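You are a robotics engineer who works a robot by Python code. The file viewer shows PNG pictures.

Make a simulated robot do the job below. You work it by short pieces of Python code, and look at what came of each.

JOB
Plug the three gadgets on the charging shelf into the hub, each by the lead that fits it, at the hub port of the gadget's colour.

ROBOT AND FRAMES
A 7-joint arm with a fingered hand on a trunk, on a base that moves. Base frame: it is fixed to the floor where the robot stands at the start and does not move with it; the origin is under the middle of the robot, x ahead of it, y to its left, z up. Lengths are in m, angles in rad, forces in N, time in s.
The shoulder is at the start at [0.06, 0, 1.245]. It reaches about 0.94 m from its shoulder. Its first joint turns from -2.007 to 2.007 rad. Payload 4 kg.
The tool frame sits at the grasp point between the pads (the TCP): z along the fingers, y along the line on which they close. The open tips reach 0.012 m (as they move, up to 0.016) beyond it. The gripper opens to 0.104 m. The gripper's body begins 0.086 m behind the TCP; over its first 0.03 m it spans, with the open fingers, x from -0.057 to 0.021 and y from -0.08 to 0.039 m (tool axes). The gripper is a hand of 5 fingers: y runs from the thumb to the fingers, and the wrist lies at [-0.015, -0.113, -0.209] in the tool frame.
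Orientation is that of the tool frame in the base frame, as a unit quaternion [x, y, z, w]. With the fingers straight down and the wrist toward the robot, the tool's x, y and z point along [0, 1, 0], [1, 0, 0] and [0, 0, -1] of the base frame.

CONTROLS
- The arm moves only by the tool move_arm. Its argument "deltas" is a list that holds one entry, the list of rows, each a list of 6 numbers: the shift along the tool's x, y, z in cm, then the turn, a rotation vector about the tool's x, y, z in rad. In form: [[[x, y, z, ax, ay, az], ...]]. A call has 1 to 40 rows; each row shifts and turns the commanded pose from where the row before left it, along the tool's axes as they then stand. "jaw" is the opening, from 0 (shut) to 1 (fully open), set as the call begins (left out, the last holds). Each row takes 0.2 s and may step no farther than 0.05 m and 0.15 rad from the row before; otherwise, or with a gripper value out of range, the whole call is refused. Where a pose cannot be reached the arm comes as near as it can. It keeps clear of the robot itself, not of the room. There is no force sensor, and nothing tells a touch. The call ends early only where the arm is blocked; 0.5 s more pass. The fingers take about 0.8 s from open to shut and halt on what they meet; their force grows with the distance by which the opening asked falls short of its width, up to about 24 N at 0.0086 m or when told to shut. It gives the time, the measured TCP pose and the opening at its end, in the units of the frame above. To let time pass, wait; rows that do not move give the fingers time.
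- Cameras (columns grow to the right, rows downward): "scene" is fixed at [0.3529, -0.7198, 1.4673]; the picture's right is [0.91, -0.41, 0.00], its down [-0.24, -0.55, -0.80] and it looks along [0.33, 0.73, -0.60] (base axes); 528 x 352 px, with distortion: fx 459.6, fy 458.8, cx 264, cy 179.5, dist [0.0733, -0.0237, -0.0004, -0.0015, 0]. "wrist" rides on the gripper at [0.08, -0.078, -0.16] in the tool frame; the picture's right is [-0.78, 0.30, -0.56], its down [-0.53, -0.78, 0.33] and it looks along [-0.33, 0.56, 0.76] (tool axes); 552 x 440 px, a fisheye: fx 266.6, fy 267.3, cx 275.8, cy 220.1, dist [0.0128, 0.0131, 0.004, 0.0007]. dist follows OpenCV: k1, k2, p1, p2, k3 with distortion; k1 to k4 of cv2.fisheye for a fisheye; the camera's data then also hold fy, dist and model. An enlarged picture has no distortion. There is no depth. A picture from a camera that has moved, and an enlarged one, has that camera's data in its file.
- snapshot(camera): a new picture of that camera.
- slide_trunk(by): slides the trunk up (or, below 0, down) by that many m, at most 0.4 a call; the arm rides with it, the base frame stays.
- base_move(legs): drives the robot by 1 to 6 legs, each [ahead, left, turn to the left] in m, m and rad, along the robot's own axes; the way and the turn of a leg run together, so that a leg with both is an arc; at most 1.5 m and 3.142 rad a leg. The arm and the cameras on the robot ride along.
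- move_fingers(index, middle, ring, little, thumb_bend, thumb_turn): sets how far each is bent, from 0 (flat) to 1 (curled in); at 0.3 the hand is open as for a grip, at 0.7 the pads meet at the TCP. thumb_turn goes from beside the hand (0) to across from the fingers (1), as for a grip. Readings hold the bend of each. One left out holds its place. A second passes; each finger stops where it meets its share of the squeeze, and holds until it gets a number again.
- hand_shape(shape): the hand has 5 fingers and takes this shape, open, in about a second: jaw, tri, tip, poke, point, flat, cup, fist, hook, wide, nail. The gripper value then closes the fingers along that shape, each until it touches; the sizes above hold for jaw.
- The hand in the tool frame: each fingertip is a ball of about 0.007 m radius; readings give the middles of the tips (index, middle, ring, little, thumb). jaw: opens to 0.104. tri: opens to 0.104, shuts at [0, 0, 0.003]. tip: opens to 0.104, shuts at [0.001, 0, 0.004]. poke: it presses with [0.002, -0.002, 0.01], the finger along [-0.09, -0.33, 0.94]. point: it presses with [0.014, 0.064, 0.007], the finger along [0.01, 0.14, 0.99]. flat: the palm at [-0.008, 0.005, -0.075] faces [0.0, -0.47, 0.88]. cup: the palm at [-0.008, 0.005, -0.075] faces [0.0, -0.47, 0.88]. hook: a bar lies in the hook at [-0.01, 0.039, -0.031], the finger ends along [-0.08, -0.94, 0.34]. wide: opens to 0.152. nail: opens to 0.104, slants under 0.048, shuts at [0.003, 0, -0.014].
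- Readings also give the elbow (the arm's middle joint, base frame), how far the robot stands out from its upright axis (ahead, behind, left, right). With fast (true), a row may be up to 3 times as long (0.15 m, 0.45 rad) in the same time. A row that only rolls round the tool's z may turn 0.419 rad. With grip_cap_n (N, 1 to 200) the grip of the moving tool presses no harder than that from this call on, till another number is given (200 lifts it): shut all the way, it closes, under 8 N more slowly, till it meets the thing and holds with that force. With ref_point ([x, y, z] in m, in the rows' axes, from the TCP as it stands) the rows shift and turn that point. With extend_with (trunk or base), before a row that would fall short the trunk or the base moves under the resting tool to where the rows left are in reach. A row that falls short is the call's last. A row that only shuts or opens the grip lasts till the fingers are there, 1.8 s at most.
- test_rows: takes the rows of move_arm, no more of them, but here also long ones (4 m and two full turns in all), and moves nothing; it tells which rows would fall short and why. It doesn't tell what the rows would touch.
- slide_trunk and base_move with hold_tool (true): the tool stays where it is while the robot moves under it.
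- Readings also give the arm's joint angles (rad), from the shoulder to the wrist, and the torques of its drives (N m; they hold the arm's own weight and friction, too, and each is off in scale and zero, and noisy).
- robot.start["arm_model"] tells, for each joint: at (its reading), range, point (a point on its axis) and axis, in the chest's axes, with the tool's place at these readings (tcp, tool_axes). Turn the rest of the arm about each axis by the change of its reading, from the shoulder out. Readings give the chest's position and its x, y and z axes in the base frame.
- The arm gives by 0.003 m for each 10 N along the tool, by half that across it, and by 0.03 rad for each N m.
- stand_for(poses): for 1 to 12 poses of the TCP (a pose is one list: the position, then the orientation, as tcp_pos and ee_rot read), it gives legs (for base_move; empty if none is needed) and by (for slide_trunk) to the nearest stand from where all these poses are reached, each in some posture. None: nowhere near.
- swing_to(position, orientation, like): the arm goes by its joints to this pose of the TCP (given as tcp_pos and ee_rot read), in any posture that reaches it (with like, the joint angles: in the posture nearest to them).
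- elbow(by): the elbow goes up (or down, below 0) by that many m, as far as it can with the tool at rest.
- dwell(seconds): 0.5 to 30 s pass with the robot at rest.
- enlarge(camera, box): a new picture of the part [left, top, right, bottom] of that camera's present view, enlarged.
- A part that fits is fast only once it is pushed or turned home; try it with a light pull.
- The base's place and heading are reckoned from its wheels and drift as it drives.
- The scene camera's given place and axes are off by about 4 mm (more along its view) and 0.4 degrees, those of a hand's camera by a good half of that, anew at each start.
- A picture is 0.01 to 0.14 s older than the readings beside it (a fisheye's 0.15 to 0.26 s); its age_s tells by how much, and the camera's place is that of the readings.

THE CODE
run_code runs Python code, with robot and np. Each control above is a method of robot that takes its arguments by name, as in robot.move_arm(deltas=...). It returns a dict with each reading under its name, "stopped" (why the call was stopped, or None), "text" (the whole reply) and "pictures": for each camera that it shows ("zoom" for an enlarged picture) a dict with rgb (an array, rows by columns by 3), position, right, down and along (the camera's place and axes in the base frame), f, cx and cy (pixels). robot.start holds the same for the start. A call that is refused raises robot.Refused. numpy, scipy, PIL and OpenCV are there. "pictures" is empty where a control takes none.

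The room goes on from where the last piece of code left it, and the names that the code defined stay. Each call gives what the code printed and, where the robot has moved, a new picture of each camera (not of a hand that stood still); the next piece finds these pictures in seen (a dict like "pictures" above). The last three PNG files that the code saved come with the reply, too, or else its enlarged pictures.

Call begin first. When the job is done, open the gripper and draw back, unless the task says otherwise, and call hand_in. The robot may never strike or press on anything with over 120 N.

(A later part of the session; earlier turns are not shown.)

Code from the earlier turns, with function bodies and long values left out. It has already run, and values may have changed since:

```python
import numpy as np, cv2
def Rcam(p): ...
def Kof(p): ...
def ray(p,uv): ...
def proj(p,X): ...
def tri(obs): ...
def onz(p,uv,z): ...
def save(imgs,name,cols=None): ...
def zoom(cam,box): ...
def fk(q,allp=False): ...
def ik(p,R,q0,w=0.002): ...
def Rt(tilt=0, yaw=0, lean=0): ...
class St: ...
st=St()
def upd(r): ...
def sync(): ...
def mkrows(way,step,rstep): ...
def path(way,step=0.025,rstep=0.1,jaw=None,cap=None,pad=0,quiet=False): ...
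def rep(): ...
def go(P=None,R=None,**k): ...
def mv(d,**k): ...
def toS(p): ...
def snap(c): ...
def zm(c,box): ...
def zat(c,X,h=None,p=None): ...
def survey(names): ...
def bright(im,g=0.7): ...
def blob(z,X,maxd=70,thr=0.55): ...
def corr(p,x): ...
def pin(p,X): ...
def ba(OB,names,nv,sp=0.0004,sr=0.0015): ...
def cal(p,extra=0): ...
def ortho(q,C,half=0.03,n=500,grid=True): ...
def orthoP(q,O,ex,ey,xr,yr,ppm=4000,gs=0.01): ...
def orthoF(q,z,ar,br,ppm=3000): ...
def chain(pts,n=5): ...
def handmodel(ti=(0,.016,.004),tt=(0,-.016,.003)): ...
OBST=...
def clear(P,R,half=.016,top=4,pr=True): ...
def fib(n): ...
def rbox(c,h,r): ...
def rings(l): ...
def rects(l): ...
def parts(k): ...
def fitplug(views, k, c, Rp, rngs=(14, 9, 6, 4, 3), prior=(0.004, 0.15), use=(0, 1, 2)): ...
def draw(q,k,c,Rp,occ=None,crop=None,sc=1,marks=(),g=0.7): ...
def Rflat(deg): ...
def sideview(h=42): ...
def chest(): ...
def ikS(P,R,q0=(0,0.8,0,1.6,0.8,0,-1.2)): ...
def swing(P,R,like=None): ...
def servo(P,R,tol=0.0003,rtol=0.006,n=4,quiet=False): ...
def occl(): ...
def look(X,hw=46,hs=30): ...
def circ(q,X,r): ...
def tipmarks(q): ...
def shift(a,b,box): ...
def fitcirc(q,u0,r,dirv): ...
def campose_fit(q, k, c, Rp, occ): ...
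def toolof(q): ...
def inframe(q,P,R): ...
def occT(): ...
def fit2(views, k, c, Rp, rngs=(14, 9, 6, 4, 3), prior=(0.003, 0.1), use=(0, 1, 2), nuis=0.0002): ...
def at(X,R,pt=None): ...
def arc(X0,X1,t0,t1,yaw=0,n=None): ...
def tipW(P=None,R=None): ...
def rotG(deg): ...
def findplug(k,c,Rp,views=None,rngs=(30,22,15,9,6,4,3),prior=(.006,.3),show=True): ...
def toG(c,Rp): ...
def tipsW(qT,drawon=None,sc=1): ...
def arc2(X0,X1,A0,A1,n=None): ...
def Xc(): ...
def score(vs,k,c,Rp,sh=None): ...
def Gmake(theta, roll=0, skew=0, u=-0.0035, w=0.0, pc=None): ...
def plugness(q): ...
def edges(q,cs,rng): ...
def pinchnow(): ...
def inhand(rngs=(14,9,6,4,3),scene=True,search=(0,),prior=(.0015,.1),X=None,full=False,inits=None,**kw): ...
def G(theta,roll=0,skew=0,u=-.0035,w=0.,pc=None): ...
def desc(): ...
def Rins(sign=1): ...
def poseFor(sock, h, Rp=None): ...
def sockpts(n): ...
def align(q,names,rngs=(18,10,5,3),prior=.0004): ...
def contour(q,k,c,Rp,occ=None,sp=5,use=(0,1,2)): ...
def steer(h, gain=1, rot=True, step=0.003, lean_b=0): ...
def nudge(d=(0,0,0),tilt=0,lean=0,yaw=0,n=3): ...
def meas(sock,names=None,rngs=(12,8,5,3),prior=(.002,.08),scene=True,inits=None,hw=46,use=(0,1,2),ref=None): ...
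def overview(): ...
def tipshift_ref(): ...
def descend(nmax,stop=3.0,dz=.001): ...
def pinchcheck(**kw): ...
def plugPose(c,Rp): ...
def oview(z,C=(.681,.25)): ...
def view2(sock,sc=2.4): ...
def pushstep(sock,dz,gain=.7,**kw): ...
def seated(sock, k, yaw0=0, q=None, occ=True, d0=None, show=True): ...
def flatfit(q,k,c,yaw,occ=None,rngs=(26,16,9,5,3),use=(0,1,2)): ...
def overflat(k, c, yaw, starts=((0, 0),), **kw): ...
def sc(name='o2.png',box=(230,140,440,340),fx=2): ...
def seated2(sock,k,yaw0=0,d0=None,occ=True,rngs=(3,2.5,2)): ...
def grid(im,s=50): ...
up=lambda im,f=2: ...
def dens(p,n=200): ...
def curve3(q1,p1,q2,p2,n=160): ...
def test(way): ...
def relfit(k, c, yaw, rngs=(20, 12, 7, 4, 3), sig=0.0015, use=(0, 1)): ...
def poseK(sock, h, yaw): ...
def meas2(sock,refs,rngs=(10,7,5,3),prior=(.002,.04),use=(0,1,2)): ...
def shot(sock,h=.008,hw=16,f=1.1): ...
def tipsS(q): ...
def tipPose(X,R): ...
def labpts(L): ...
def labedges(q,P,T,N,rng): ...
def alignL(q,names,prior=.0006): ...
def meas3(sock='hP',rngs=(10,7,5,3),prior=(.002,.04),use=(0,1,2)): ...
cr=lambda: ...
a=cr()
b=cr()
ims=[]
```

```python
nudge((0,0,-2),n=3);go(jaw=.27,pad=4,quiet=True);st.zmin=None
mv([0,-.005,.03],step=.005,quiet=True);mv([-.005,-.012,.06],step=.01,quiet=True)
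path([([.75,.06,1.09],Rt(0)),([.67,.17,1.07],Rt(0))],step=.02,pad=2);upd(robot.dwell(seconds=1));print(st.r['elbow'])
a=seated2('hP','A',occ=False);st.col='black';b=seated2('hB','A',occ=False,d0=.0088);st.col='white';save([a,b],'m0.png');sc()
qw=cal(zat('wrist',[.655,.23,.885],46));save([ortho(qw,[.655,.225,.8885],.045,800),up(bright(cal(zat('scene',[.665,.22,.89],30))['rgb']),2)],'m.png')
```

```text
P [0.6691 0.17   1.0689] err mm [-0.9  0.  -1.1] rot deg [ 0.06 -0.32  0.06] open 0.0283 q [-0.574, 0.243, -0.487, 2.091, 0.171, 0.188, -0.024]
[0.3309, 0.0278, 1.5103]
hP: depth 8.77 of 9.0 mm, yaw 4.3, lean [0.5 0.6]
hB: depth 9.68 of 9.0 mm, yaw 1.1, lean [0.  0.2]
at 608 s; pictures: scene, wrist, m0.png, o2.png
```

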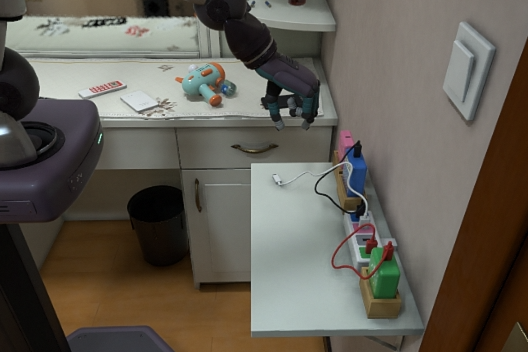

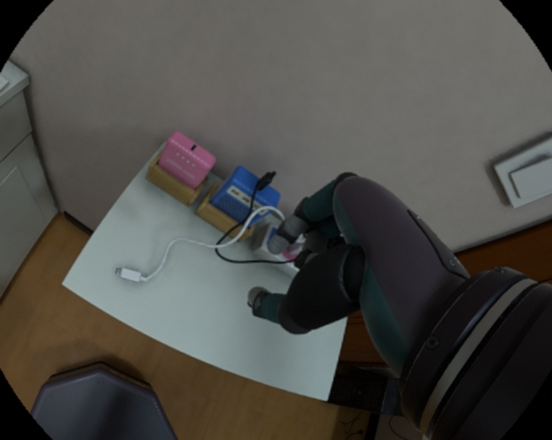

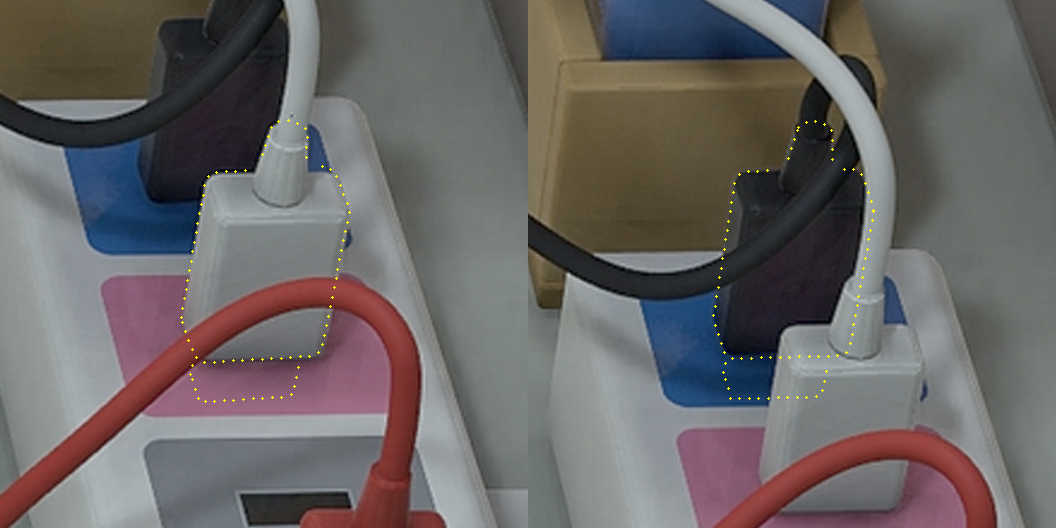

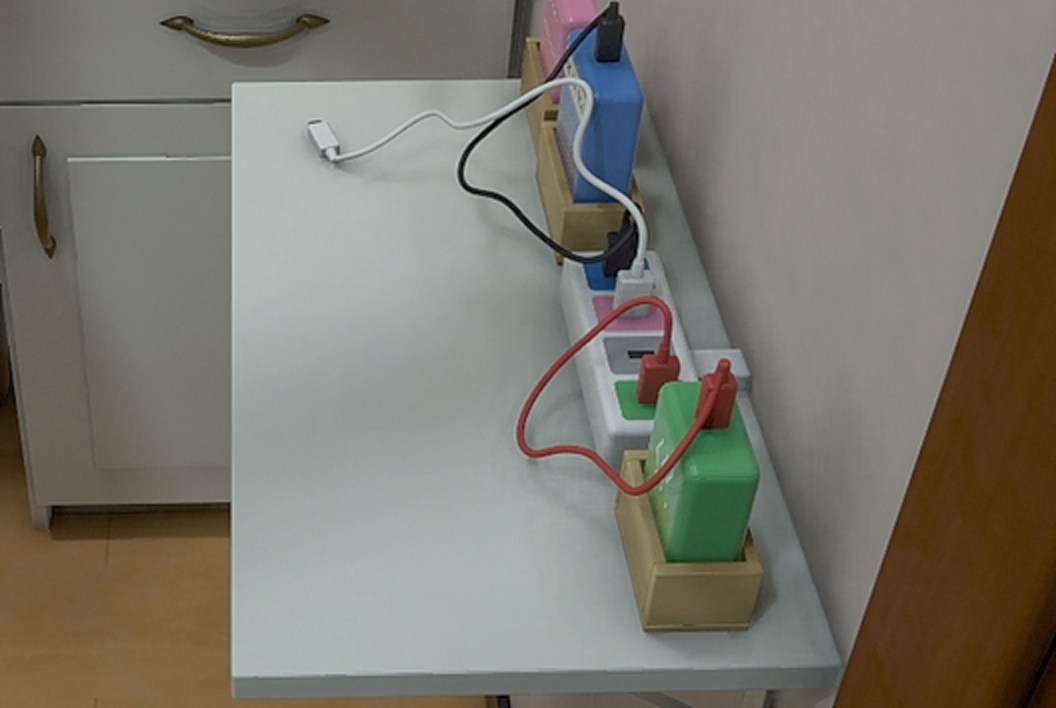

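```python
st.k='C';st.col='white'
go([.655,.19,1.02],Rt(0),step=.015,pad=2);upd(robot.dwell(seconds=.5))
qs=cal(zat('scene',[.645,.24,.887],30));c0=onz(qs,pin(qs,[.645,.24,.887]),.887)
qw=cal(zat('wrist',[.645,.24,.887],46))
save([ortho(qw,[.648,.235,.8888],.035,700),ortho(qs,[.648,.235,.8888],.035,700)],'m0.png');save([up(bright(qw['rgb']),1.5),up(bright(qs['rgb']),2)],'m.png')
```

```text
P [0.6565 0.1896 1.0172] err mm [ 1.5 -0.4 -2.8] rot deg [-0.09 -0.35  0.06] open 0.0283 q [-0.579, 0.342, -0.422, 2.164, 0.213, 0.023, 0.009]
at 609 s; pictures: scene, wrist, m0.png
```

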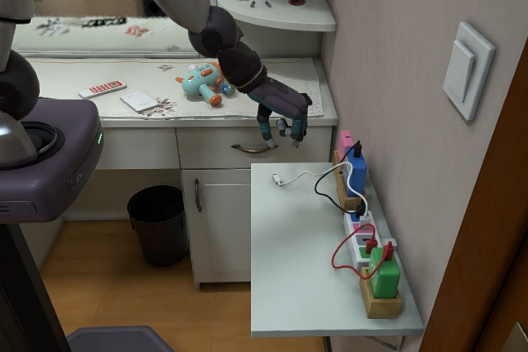

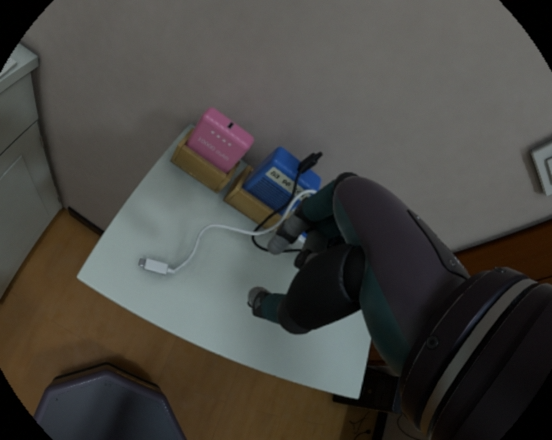

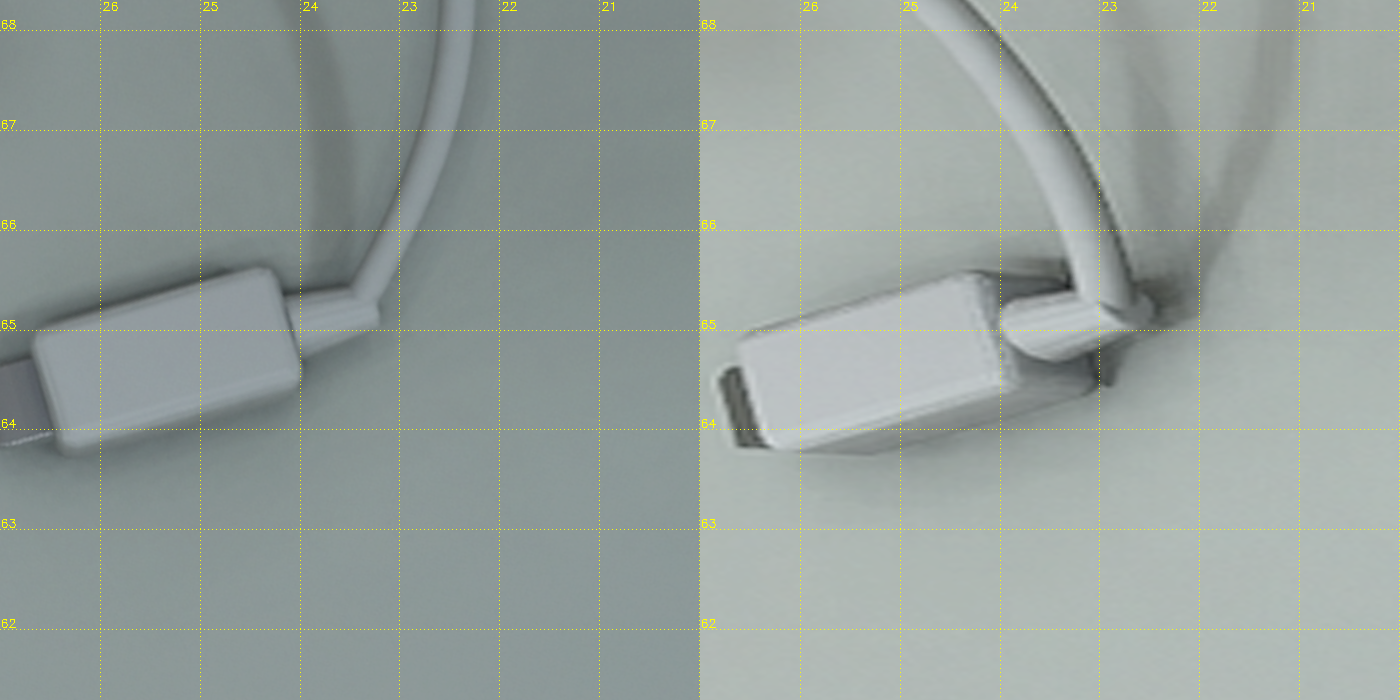

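```python
cC,yC,s=max([flatfit(qw,'C',[.647+d[0],.2535+d[1],.8843],106) for d in((0,0),(.001,0),(0,-.001))],key=lambda t:t[2]);print(cC,yC,s)
Rg=Rt(38,yC-90);Xg=cC+Rflat(yC)@[-.0045,0,.0045];print(at(Xg,Rg));clear(at(Xg,Rg),Rg,.017,6)
W=[(at(Xg+[-.01,0,.11],Rg),Rg),(at(Xg+[-.004,0,.035],Rg),Rg)];test(W+[(at(Xg,Rg),Rg)])
path(W,jaw=.19,step=.012,rstep=.08,pad=1);print(st.r['elbow'])
cc,y,tp,im=overflat('C',cC,yC);save([im,up(bright(zat('scene',Xg+[0,0,.02],30)['rgb']),1.6)],'m.png')
```

```text
[0.6479 0.2533 0.8843] 104.97357677042912 0.69350092161063
[0.6518 0.2465 0.8917]
 clear [(1.4, 'index', 'shelf'), (1.9, 'thumb', 'shelf'), (10.3, 'little', 'shelf'), (11.2, 'ring', 'shelf'), (17.0, 'mid', 'shelf'), (38.6, 'palm', 'shelf')]
every row is in reach
fingertips at the last pose, as now bent (base frame): [[0.718, -0.028, 0.886], [0.687, -0.063, 0.922], [0.682, -0.079, 0.917], [0.678, -0.092, 0.915], [0.675, -0.022, 0.887]]
P [0.6476 0.244  0.9246] err mm [-0.2 -2.5 -2.1] rot deg [ 0.03 -0.15  0.15] open 0.0176 q [0.901, 1.185, 0.976, 2.051, -0.155, -0.031, -0.358]
[0.3325, -0.2981, 1.3032]
plug [0.6466 0.2532 0.8843] 105.6 score 0.87 tips in plug [[-5.5, -12.9, 36.4], [-6.0, 19.7, 36.9]] cmd z 0.9267 read z 0.9237
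at 614 s; pictures: scene, wrist, m.png
```

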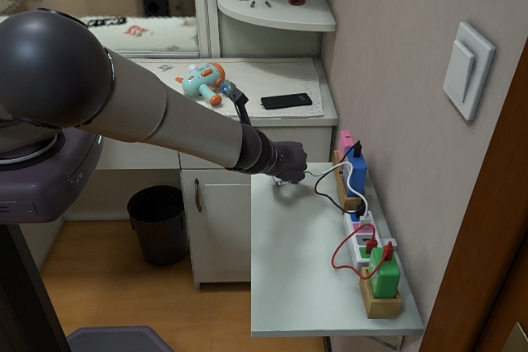

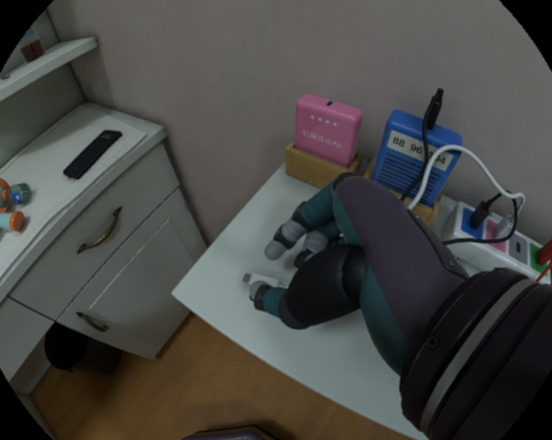

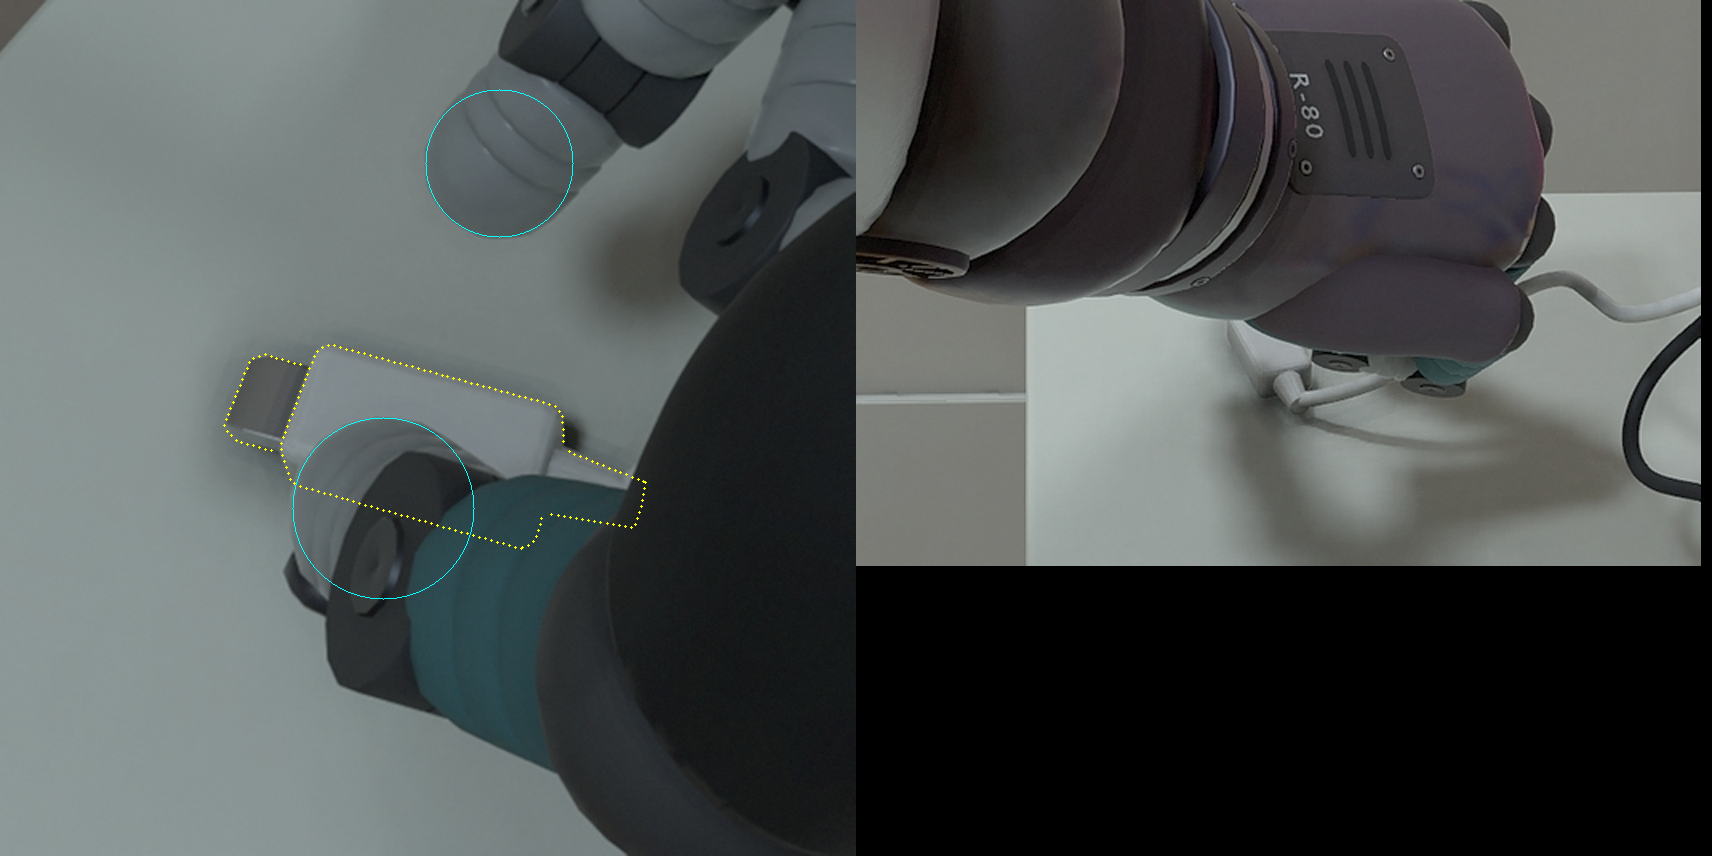

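```python
def overC(c,y,w,u=-.0045,tilt=40,tp=None):
    # move so that the pinch (now at tp in the plug's frame) comes to (u,0,w)
    R=Rt(tilt,y-90);go(at(Xc()+Rflat(y)@(np.array([u,0,w])-tp),R),R,step=.004,rstep=.03,pad=1,quiet=True)
overC(cc,y,.015,tp=tp)
cc,y,tp,im=overflat('C',cc,y,starts=((0,0),(-.003,0),(0,.003)));save([im,up(bright(zat('scene',Xg+[0,0,.01],30)['rgb']),1.6)],'m.png');print(st.r['joint torques'])
```

```text
plug [0.6465 0.2534 0.8843] 105.6 score 0.83 tips in plug [[-2.6, -16.2, 15.8], [-3.4, 16.4, 16.1]] cmd z 0.905 read z 0.9029
[0.44, -16.35, 4.69, 0.14, -0.02, -0.2, 0.0]
at 616 s; pictures: scene, wrist, m.png
```

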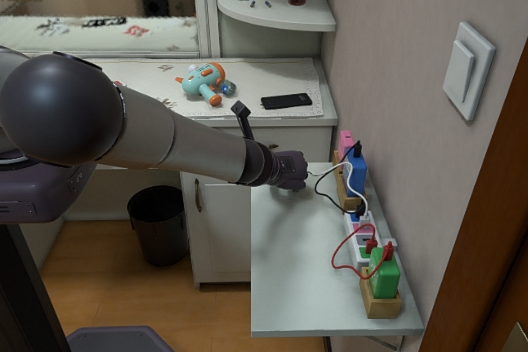

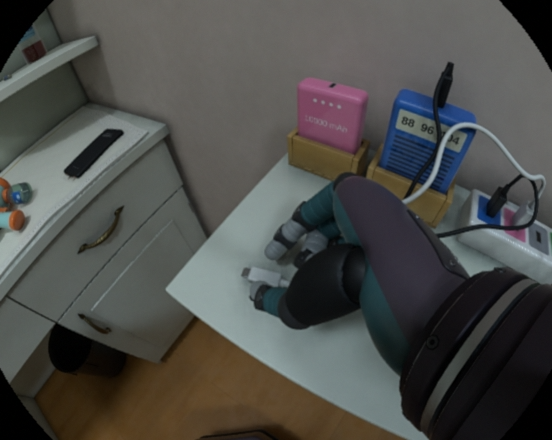

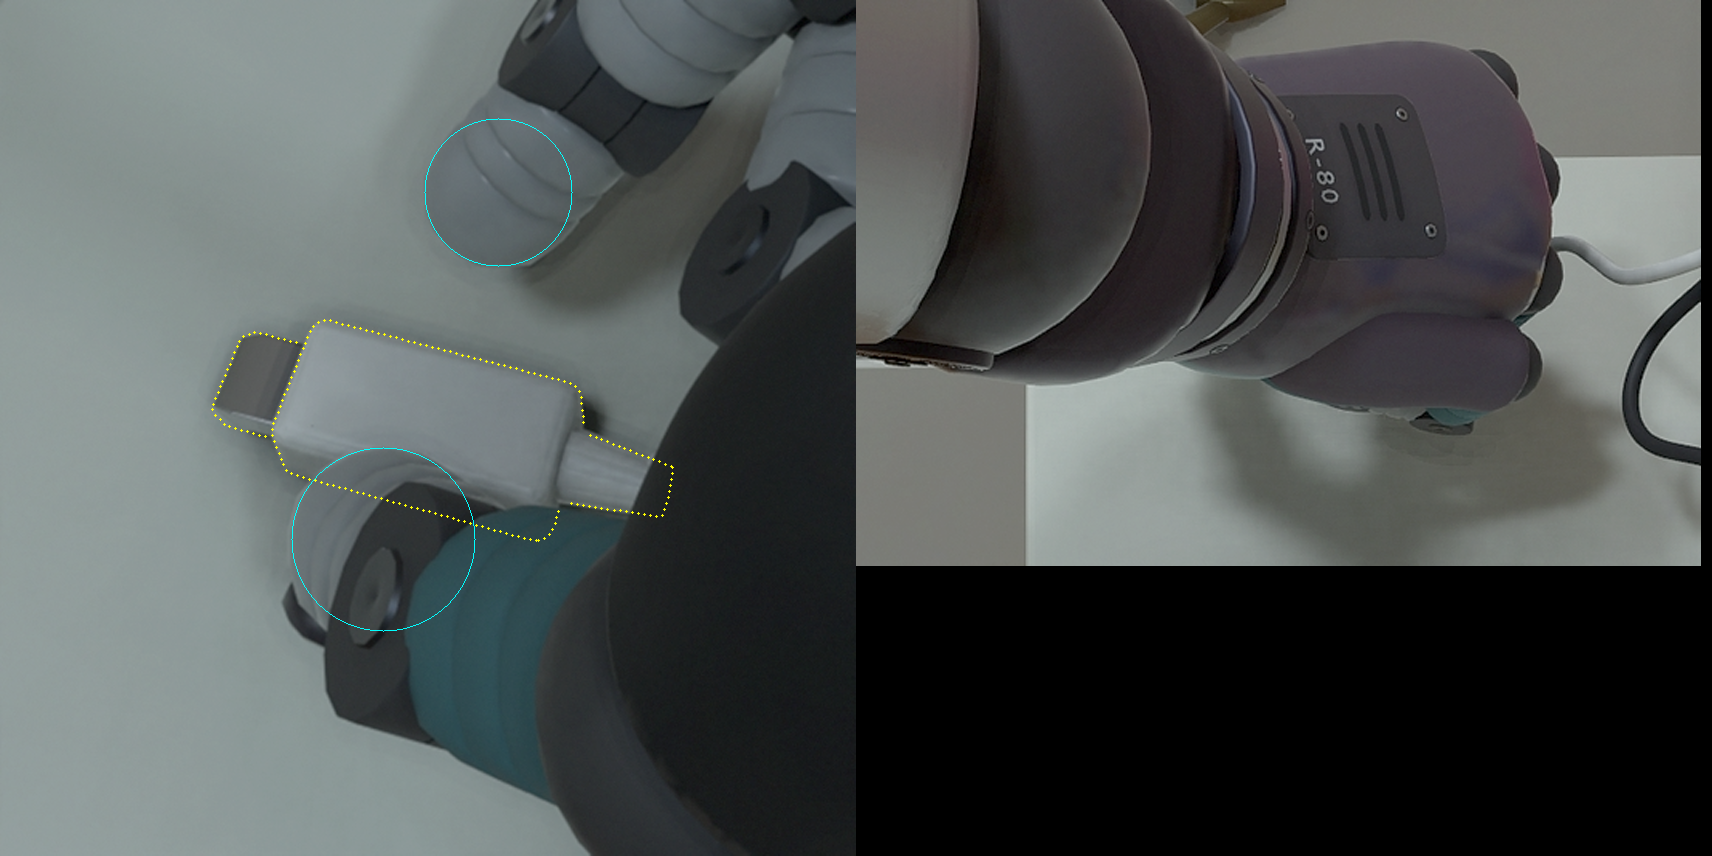

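```python
overC(cc,y,.0075,tilt=42,tp=tp)
cc,y,tp,im=overflat('C',cc,y);print(st.r['joint torques'],st.r['elbow'],st.r['opening'])
mv(Rflat(y)@[-.0045-tp[0],-tp[1],0],quiet=True)
o0=st.r['opening'];t0=np.array(st.r['joint torques'])
for i in range(6):
    mv([0,0,-.001],quiet=True);upd(robot.dwell(seconds=.5));dt=np.array(st.r['joint torques'])-t0;print(i,round(st.cP[2],4),round(st.P[2],4),st.r['opening'],dt.round(2))
    if abs(st.r['opening']-o0)>.001 or np.abs(dt[4:]).max()>.2: break
cc,y,tp,im2=overflat('C',cc,y);save([im,im2],'m.png')
```

```text
plug [0.645  0.2534 0.8843] 103.7 score 0.8 tips in plug [[-5.2, -16.8, 5.9], [-7.0, 15.6, 6.4]] cmd z 0.8965 read z 0.8931
[0.35, -16.78, 4.84, 0.6, 0.04, -0.17, -0.01] [0.3302, -0.3177, 1.2487] 0.0176
0 0.8955 0.8929 0.0176 [ 0.32  0.49  0.29 -0.38 -0.08  0.09  0.  ]
1 0.8945 0.892 0.0175 [-0.34  0.26  0.03 -0.31 -0.02  0.15 -0.01]
2 0.8935 0.8917 0.0195 [ 0.22  1.06 -0.61 -0.22 -0.21  0.12 -0.16]
plug [0.6447 0.2534 0.8843] 100.5 score 0.8 tips in plug [[-4.1, -17.9, 3.9], [-6.4, 15.2, 5.0]] cmd z 0.8935 read z 0.891
at 622 s; pictures: scene, wrist, m.png
```

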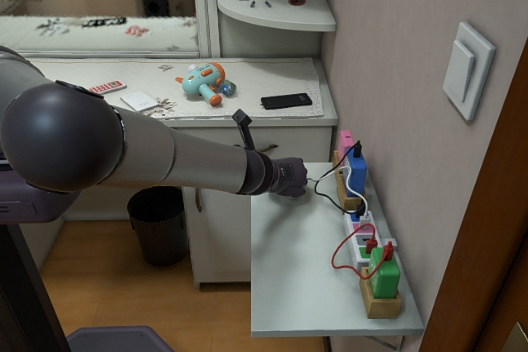

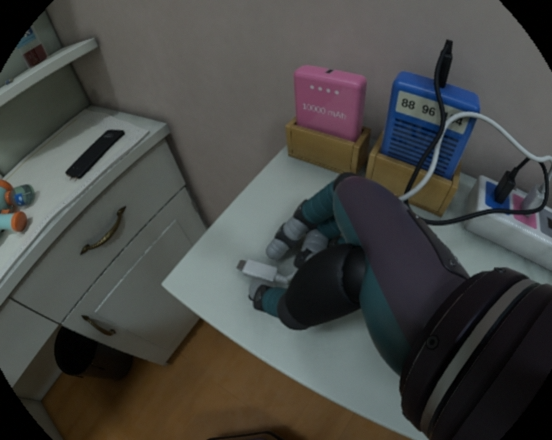

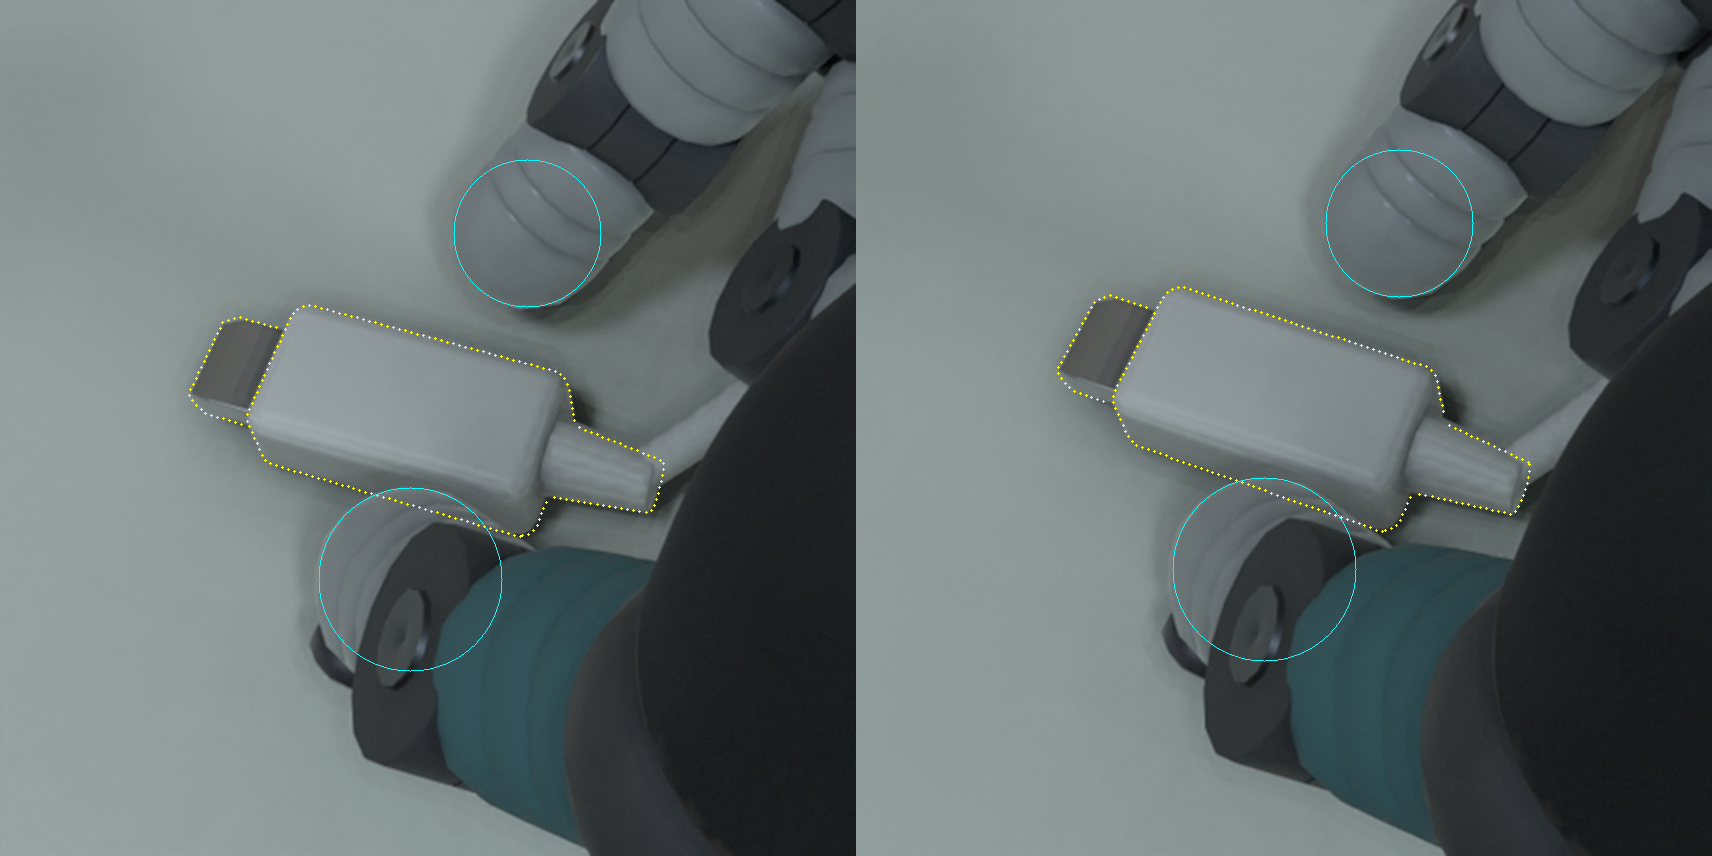

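```python
mv([0,0,.002],quiet=True)
R=Rt(38,y-90+1);go(at(Xc()+Rflat(y)@[-.0045-tp[0],-tp[1],0],R),R,step=.002,rstep=.02,pad=2,quiet=True)
cc,y,tp,im=overflat('C',cc,y);print(st.r['joint torques'],st.r['opening'])
o0=st.r['opening'];t0=np.array([0.35, -16.78, 4.84, 0.6, 0.04, -0.17, -0.01])
for i in range(6):
    mv([0,0,-.001],quiet=True);upd(robot.dwell(seconds=.5));dt=np.array(st.r['joint torques'])-t0;print(i,round(st.cP[2],4),round(st.P[2],4),st.r['opening'],dt.round(2))
    if abs(st.r['opening']-o0)>.001 or dt[1]>1.2: break
cc,y,tp,im2=overflat('C',cc,y);save([im,im2],'m.png')
```

```text
plug [0.6433 0.255  0.8843] 98.1 score 0.84 tips in plug [[-4.5, -17.9, 5.8], [-8.1, 16.6, 8.1]] cmd z 0.8957 read z 0.8943
[0.42, -15.45, 4.16, -0.05, -0.31, -0.34, -0.05] 0.0181
0 0.8947 0.893 0.0181 [-0.27  0.4  -0.57 -0.5  -0.22  0.02  0.01]
1 0.8937 0.8922 0.0183 [-0.75  0.82 -1.19 -0.17 -0.14  0.21 -0.01]
2 0.8927 0.8924 0.0198 [-0.41  1.89 -1.8   0.37 -0.32  0.16 -0.2 ]
plug [0.6421 0.2553 0.8843] 97.3 score 0.83 tips in plug [[-4.8, -18.9, 3.2], [-7.8, 14.5, 5.4]] cmd z 0.8927 read z 0.8918
at 628 s; pictures: scene, wrist, m.png
```

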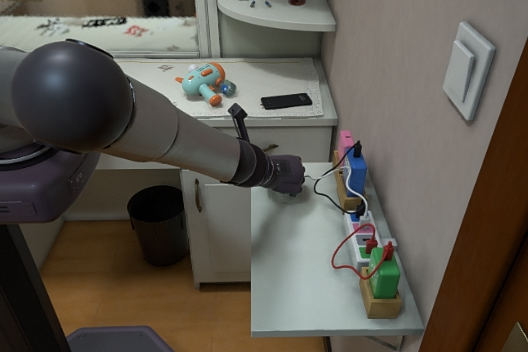

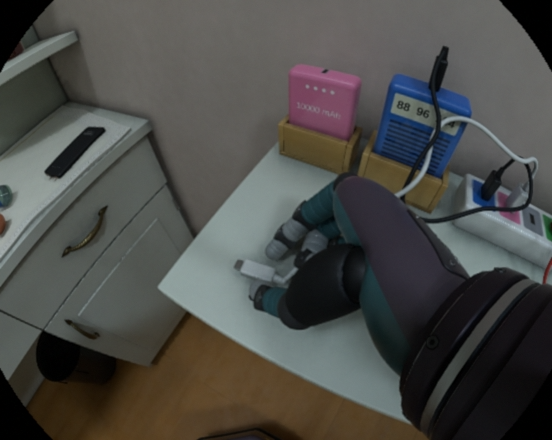

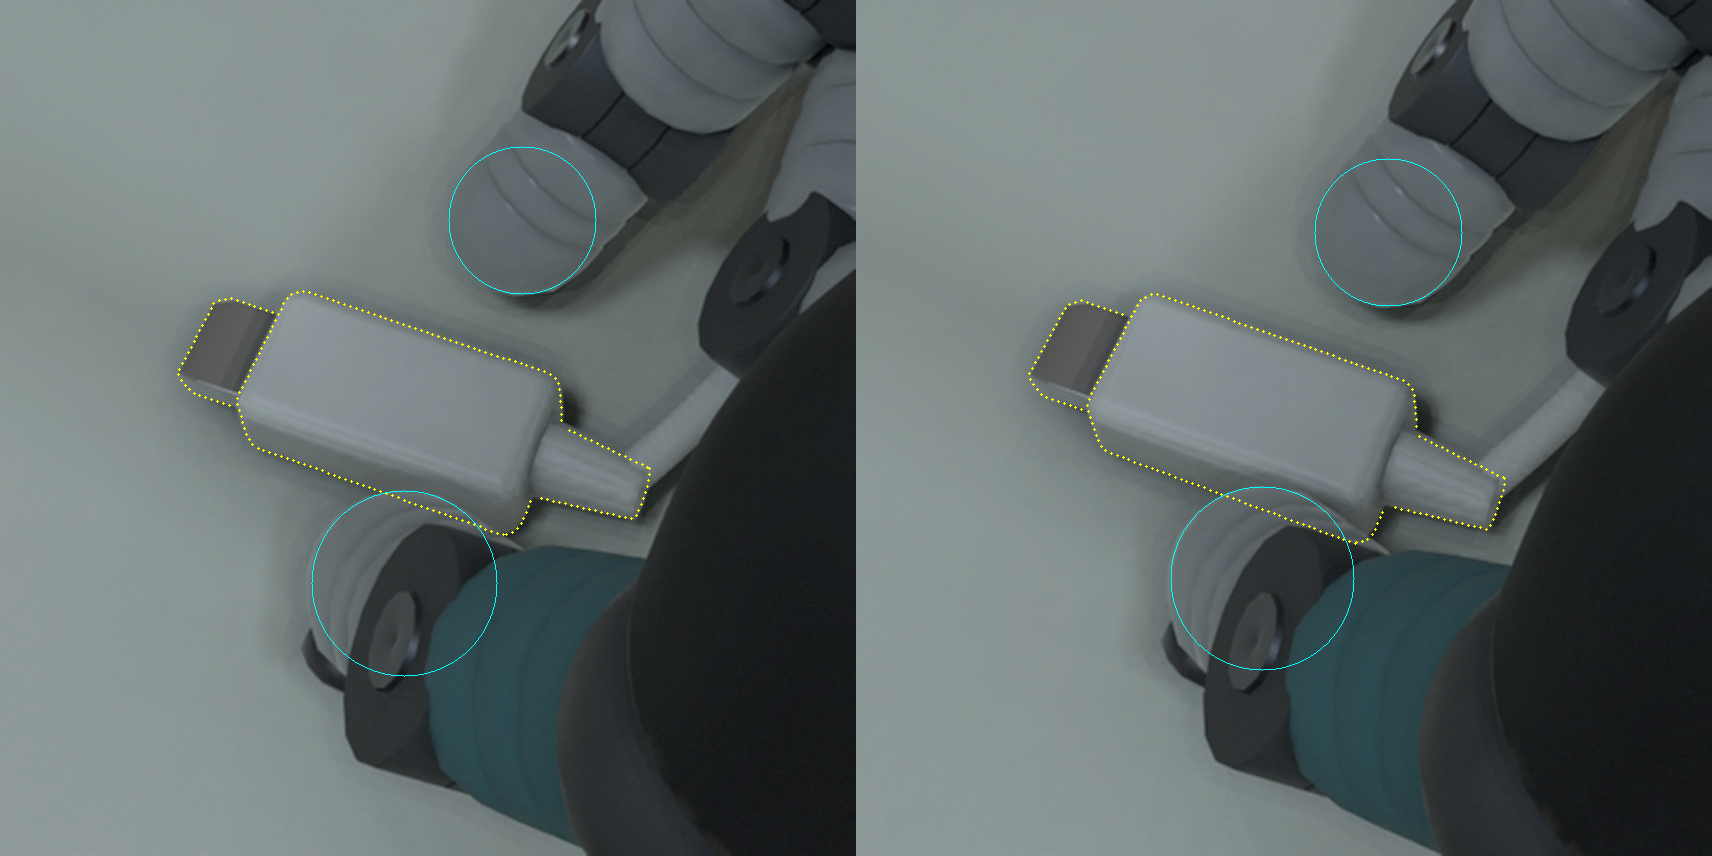

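```python
mv([0,0,.0015],quiet=True)
R=Rt(38,y-90,2.5);go(at(Xc()+Rflat(y)@[-.0045-tp[0],-tp[1]*.8,0],R),R,step=.002,rstep=.02,pad=2,quiet=True)
cc,y,tp,im=overflat('C',cc,y);print(st.r['joint torques'],st.r['opening'])
for i in range(3):
    mv([0,0,-.001],quiet=True);upd(robot.dwell(seconds=.5));dt=np.array(st.r['joint torques'])-t0;print(i,round(st.cP[2],4),round(st.P[2],4),st.r['opening'],dt.round(2))
    if dt[1]>2.2: break
cc,y,tp,im2=overflat('C',cc,y);save([im,im2],'m.png');print(st.r['fingertips'])
```

```text
plug [0.6402 0.2563 0.8843] 95.8 score 0.85 tips in plug [[-4.5, -18.6, 5.1], [-5.8, 16.1, 5.5]] cmd z 0.8943 read z 0.8932
[-0.36, -14.38, 3.66, 1.05, -0.37, 0.02, -0.1] 0.0193
0 0.8933 0.8932 0.0197 [-0.88  1.74 -1.68  0.11 -0.29  0.11 -0.13]
1 0.8923 0.8914 0.0216 [-0.57  1.94 -2.24 -0.44 -0.28 -0.01 -0.23]
2 0.8913 0.8922 0.0187 [-0.69  2.52 -2.67 -0.35 -0.27  0.06 -0.32]
plug [0.6411 0.2561 0.8843] 95.9 score 0.83 tips in plug [[-4.3, -17.6, 3.9], [-4.6, 16.0, 5.0]] cmd z 0.8913 read z 0.8921
[[-0.0006, 0.0168, 0.0042], [-0.0091, -0.0044, -0.0468], [-0.025, -0.0072, -0.0553], [-0.0361, -0.0079, -0.0615], [0.0006, -0.0182, 0.003]]
at 635 s; pictures: scene, wrist, m.png
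```

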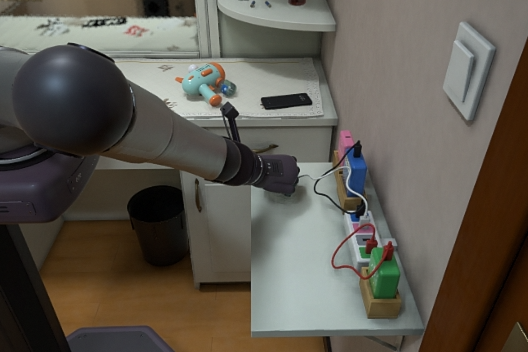

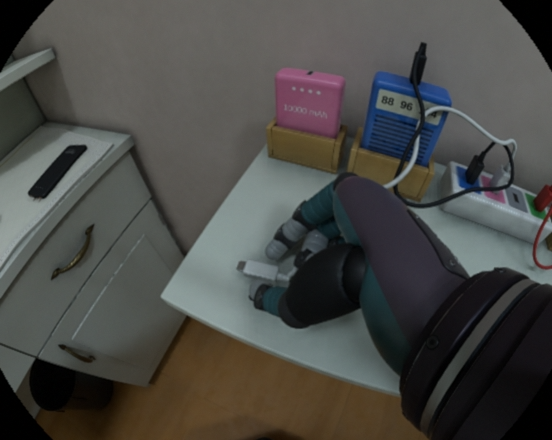

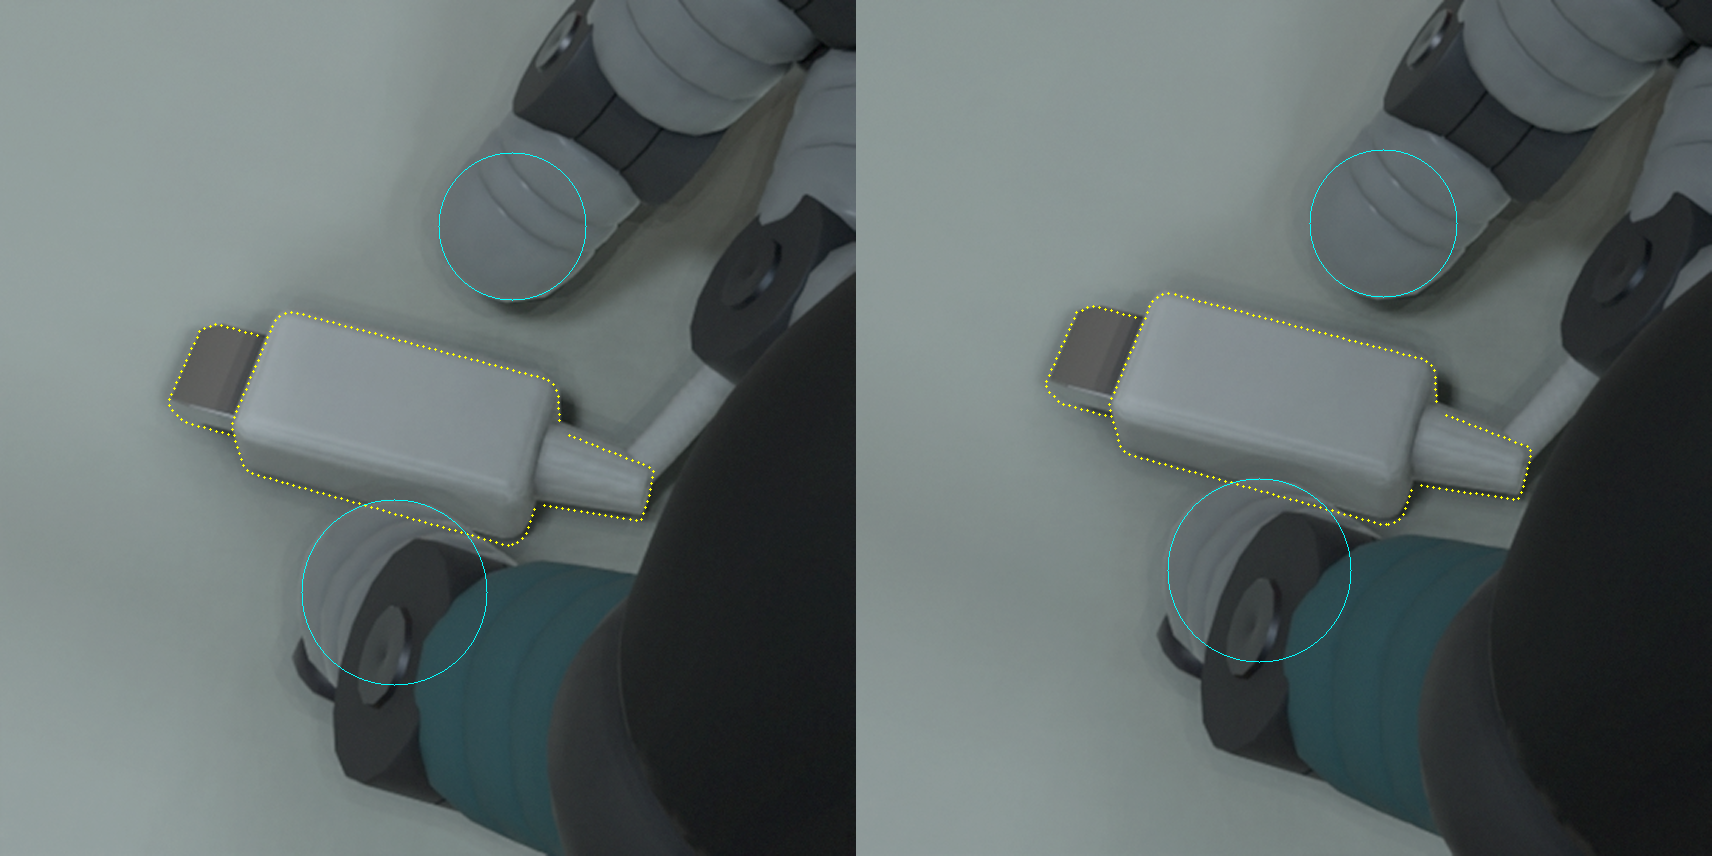

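```python
go(jaw=0,cap=5,pad=7,quiet=True);print(st.r['opening'],st.r['fingertips'],st.r['joint torques'])
cc,y,tp,im=overflat('C',cc,y)
mv([0,0,.005],step=.001,quiet=True);mv([0,0,.008],step=.002,pad=1);print(st.r['fingertips'])
st.gc,st.gR=G(38,u=-.0045,w=-.004)
ims=inhand(search=(0,-8,8),full=True,scene=False);save([im]+ims,'m.png')
```

```text
0.0041 [[0.001, 0.0071, 0.0046], [-0.0078, -0.0031, -0.0564], [-0.0252, -0.005, -0.0637], [-0.0373, -0.0062, -0.0693], [0.002, -0.0154, 0.0035]] [-0.45, -14.36, 2.6, 0.25, -0.28, -0.22, -0.23]
plug [0.6394 0.2549 0.8843] 91.2 score 0.81 tips in plug [[-3.5, -12.3, 2.6], [-4.4, 10.4, 3.4]] cmd z 0.8913 read z 0.8899
P [0.6453 0.2505 0.902 ] err mm [-1.   0.3 -2.3] rot deg [ 0.   -0.22 -0.28] open 0.0061 q [0.871, 1.243, 0.92, 2.135, -0.129, -0.319, -0.346]
[[0.0011, 0.0089, 0.0044], [-0.0083, -0.0036, -0.0536], [-0.0252, -0.0062, -0.0617], [-0.0363, -0.0067, -0.068], [0.0004, -0.0156, 0.0032]]
in hand: theta 38.9 skew -0.6 roll 7.7 centre [ 1.5 -5.3 11. ] tips in plug [[-4.0, 12.7, -2.9], [-5.0, -11.6, -6.7]]
  score 0.81 shift [] t 640.8
at 641 s; pictures: scene, wrist, m.png
```

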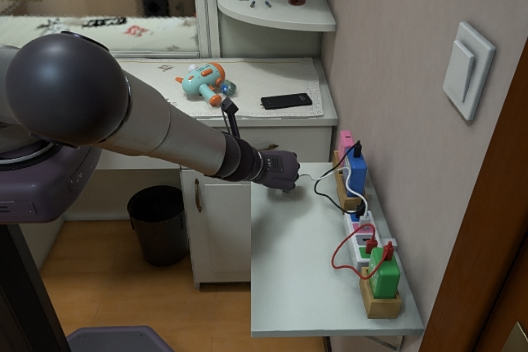

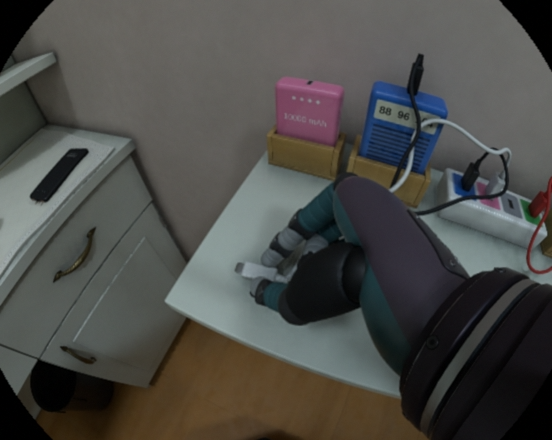

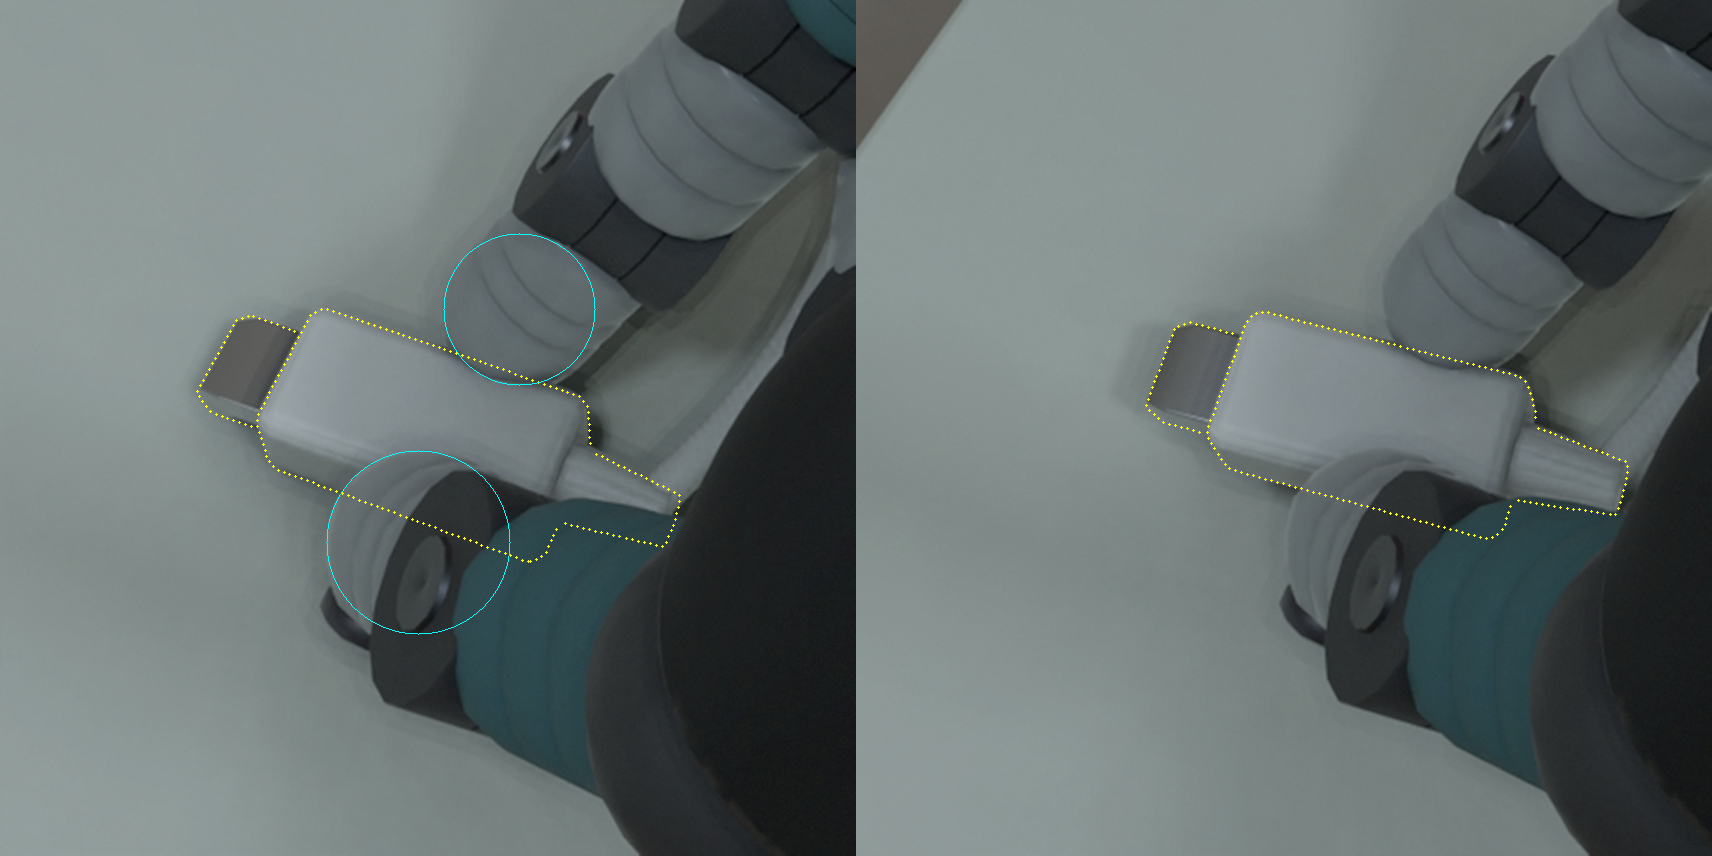

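```python
OBST['kB']=([.785,.176,.989],[.7975,.1852,1.0235]);OBST['kA']=([.782,.093,.912],[.799,.1025,.947]);OBST['wA']=([.782,.063,.912],[.799,.0725,.947])
upd(robot.dwell(seconds=1.5));ims=inhand(full=True,scene=False)
for t in(38,32,28): print(t);clear(at([.791,.289,.9835],Rt(t,-3,0)),Rt(t,-3,0),.012,6)
W=[([.655,.262,.94],Rt(35,3,1)),([.68,.285,.995],Rt(30,0,0))];W=[(at(X,R),R) for X,R in W]
path(W,step=.006,rstep=.03,pad=1);print(st.r['elbow'])
ims+=inhand(full=True,scene=False,search=(0,-6,6));save(ims,'m.png');sc(box=(230,90,440,290))
```

```text
in hand: theta 38.8 skew -0.6 roll 7.6 centre [ 1.5 -5.2 11.1] tips in plug [[-4.0, 12.6, -3.1], [-5.1, -11.7, -6.8]]
  score 0.79 shift [] t 642.8
38
 clear [(-0.5, 'little', 'blue'), (-0.4, 'thumb', 'pink'), (0.3, 'index', 'pink'), (2.5, 'palm', 'kB'), (6.7, 'little', 'kB'), (11.1, 'ring', 'pink')]
32
 clear [(-0.3, 'thumb', 'pink'), (0.3, 'index', 'pink'), (5.5, 'little', 'blue'), (11.1, 'palm', 'kB'), (11.6, 'little', 'kB'), (15.6, 'mid', 'wall')]
28
 clear [(-0.2, 'thumb', 'pink'), (0.3, 'index', 'pink'), (10.0, 'little', 'blue'), (15.5, 'mid', 'wall'), (16.6, 'index', 'wall'), (17.0, 'little', 'kB')]
P [0.683  0.2817 0.9949] err mm [ 0.9 -0.6 -3.4] rot deg [ 0.08 -0.33 -0.07] open 0.0061 q [0.538, 0.714, 0.834, 2.103, 0.325, -0.223, -0.204]
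[0.3836, -0.1728, 1.4379]
in hand: theta 39.1 skew -0.9 roll 0.3 centre [ 1.  -4.4 12.4] tips in plug [[-4.6, 11.3, -5.9], [-5.5, -13.2, -6.5]]
  score 0.82 shift [] t 648.3
at 648 s; pictures: scene, wrist, m.png, o2.png
```

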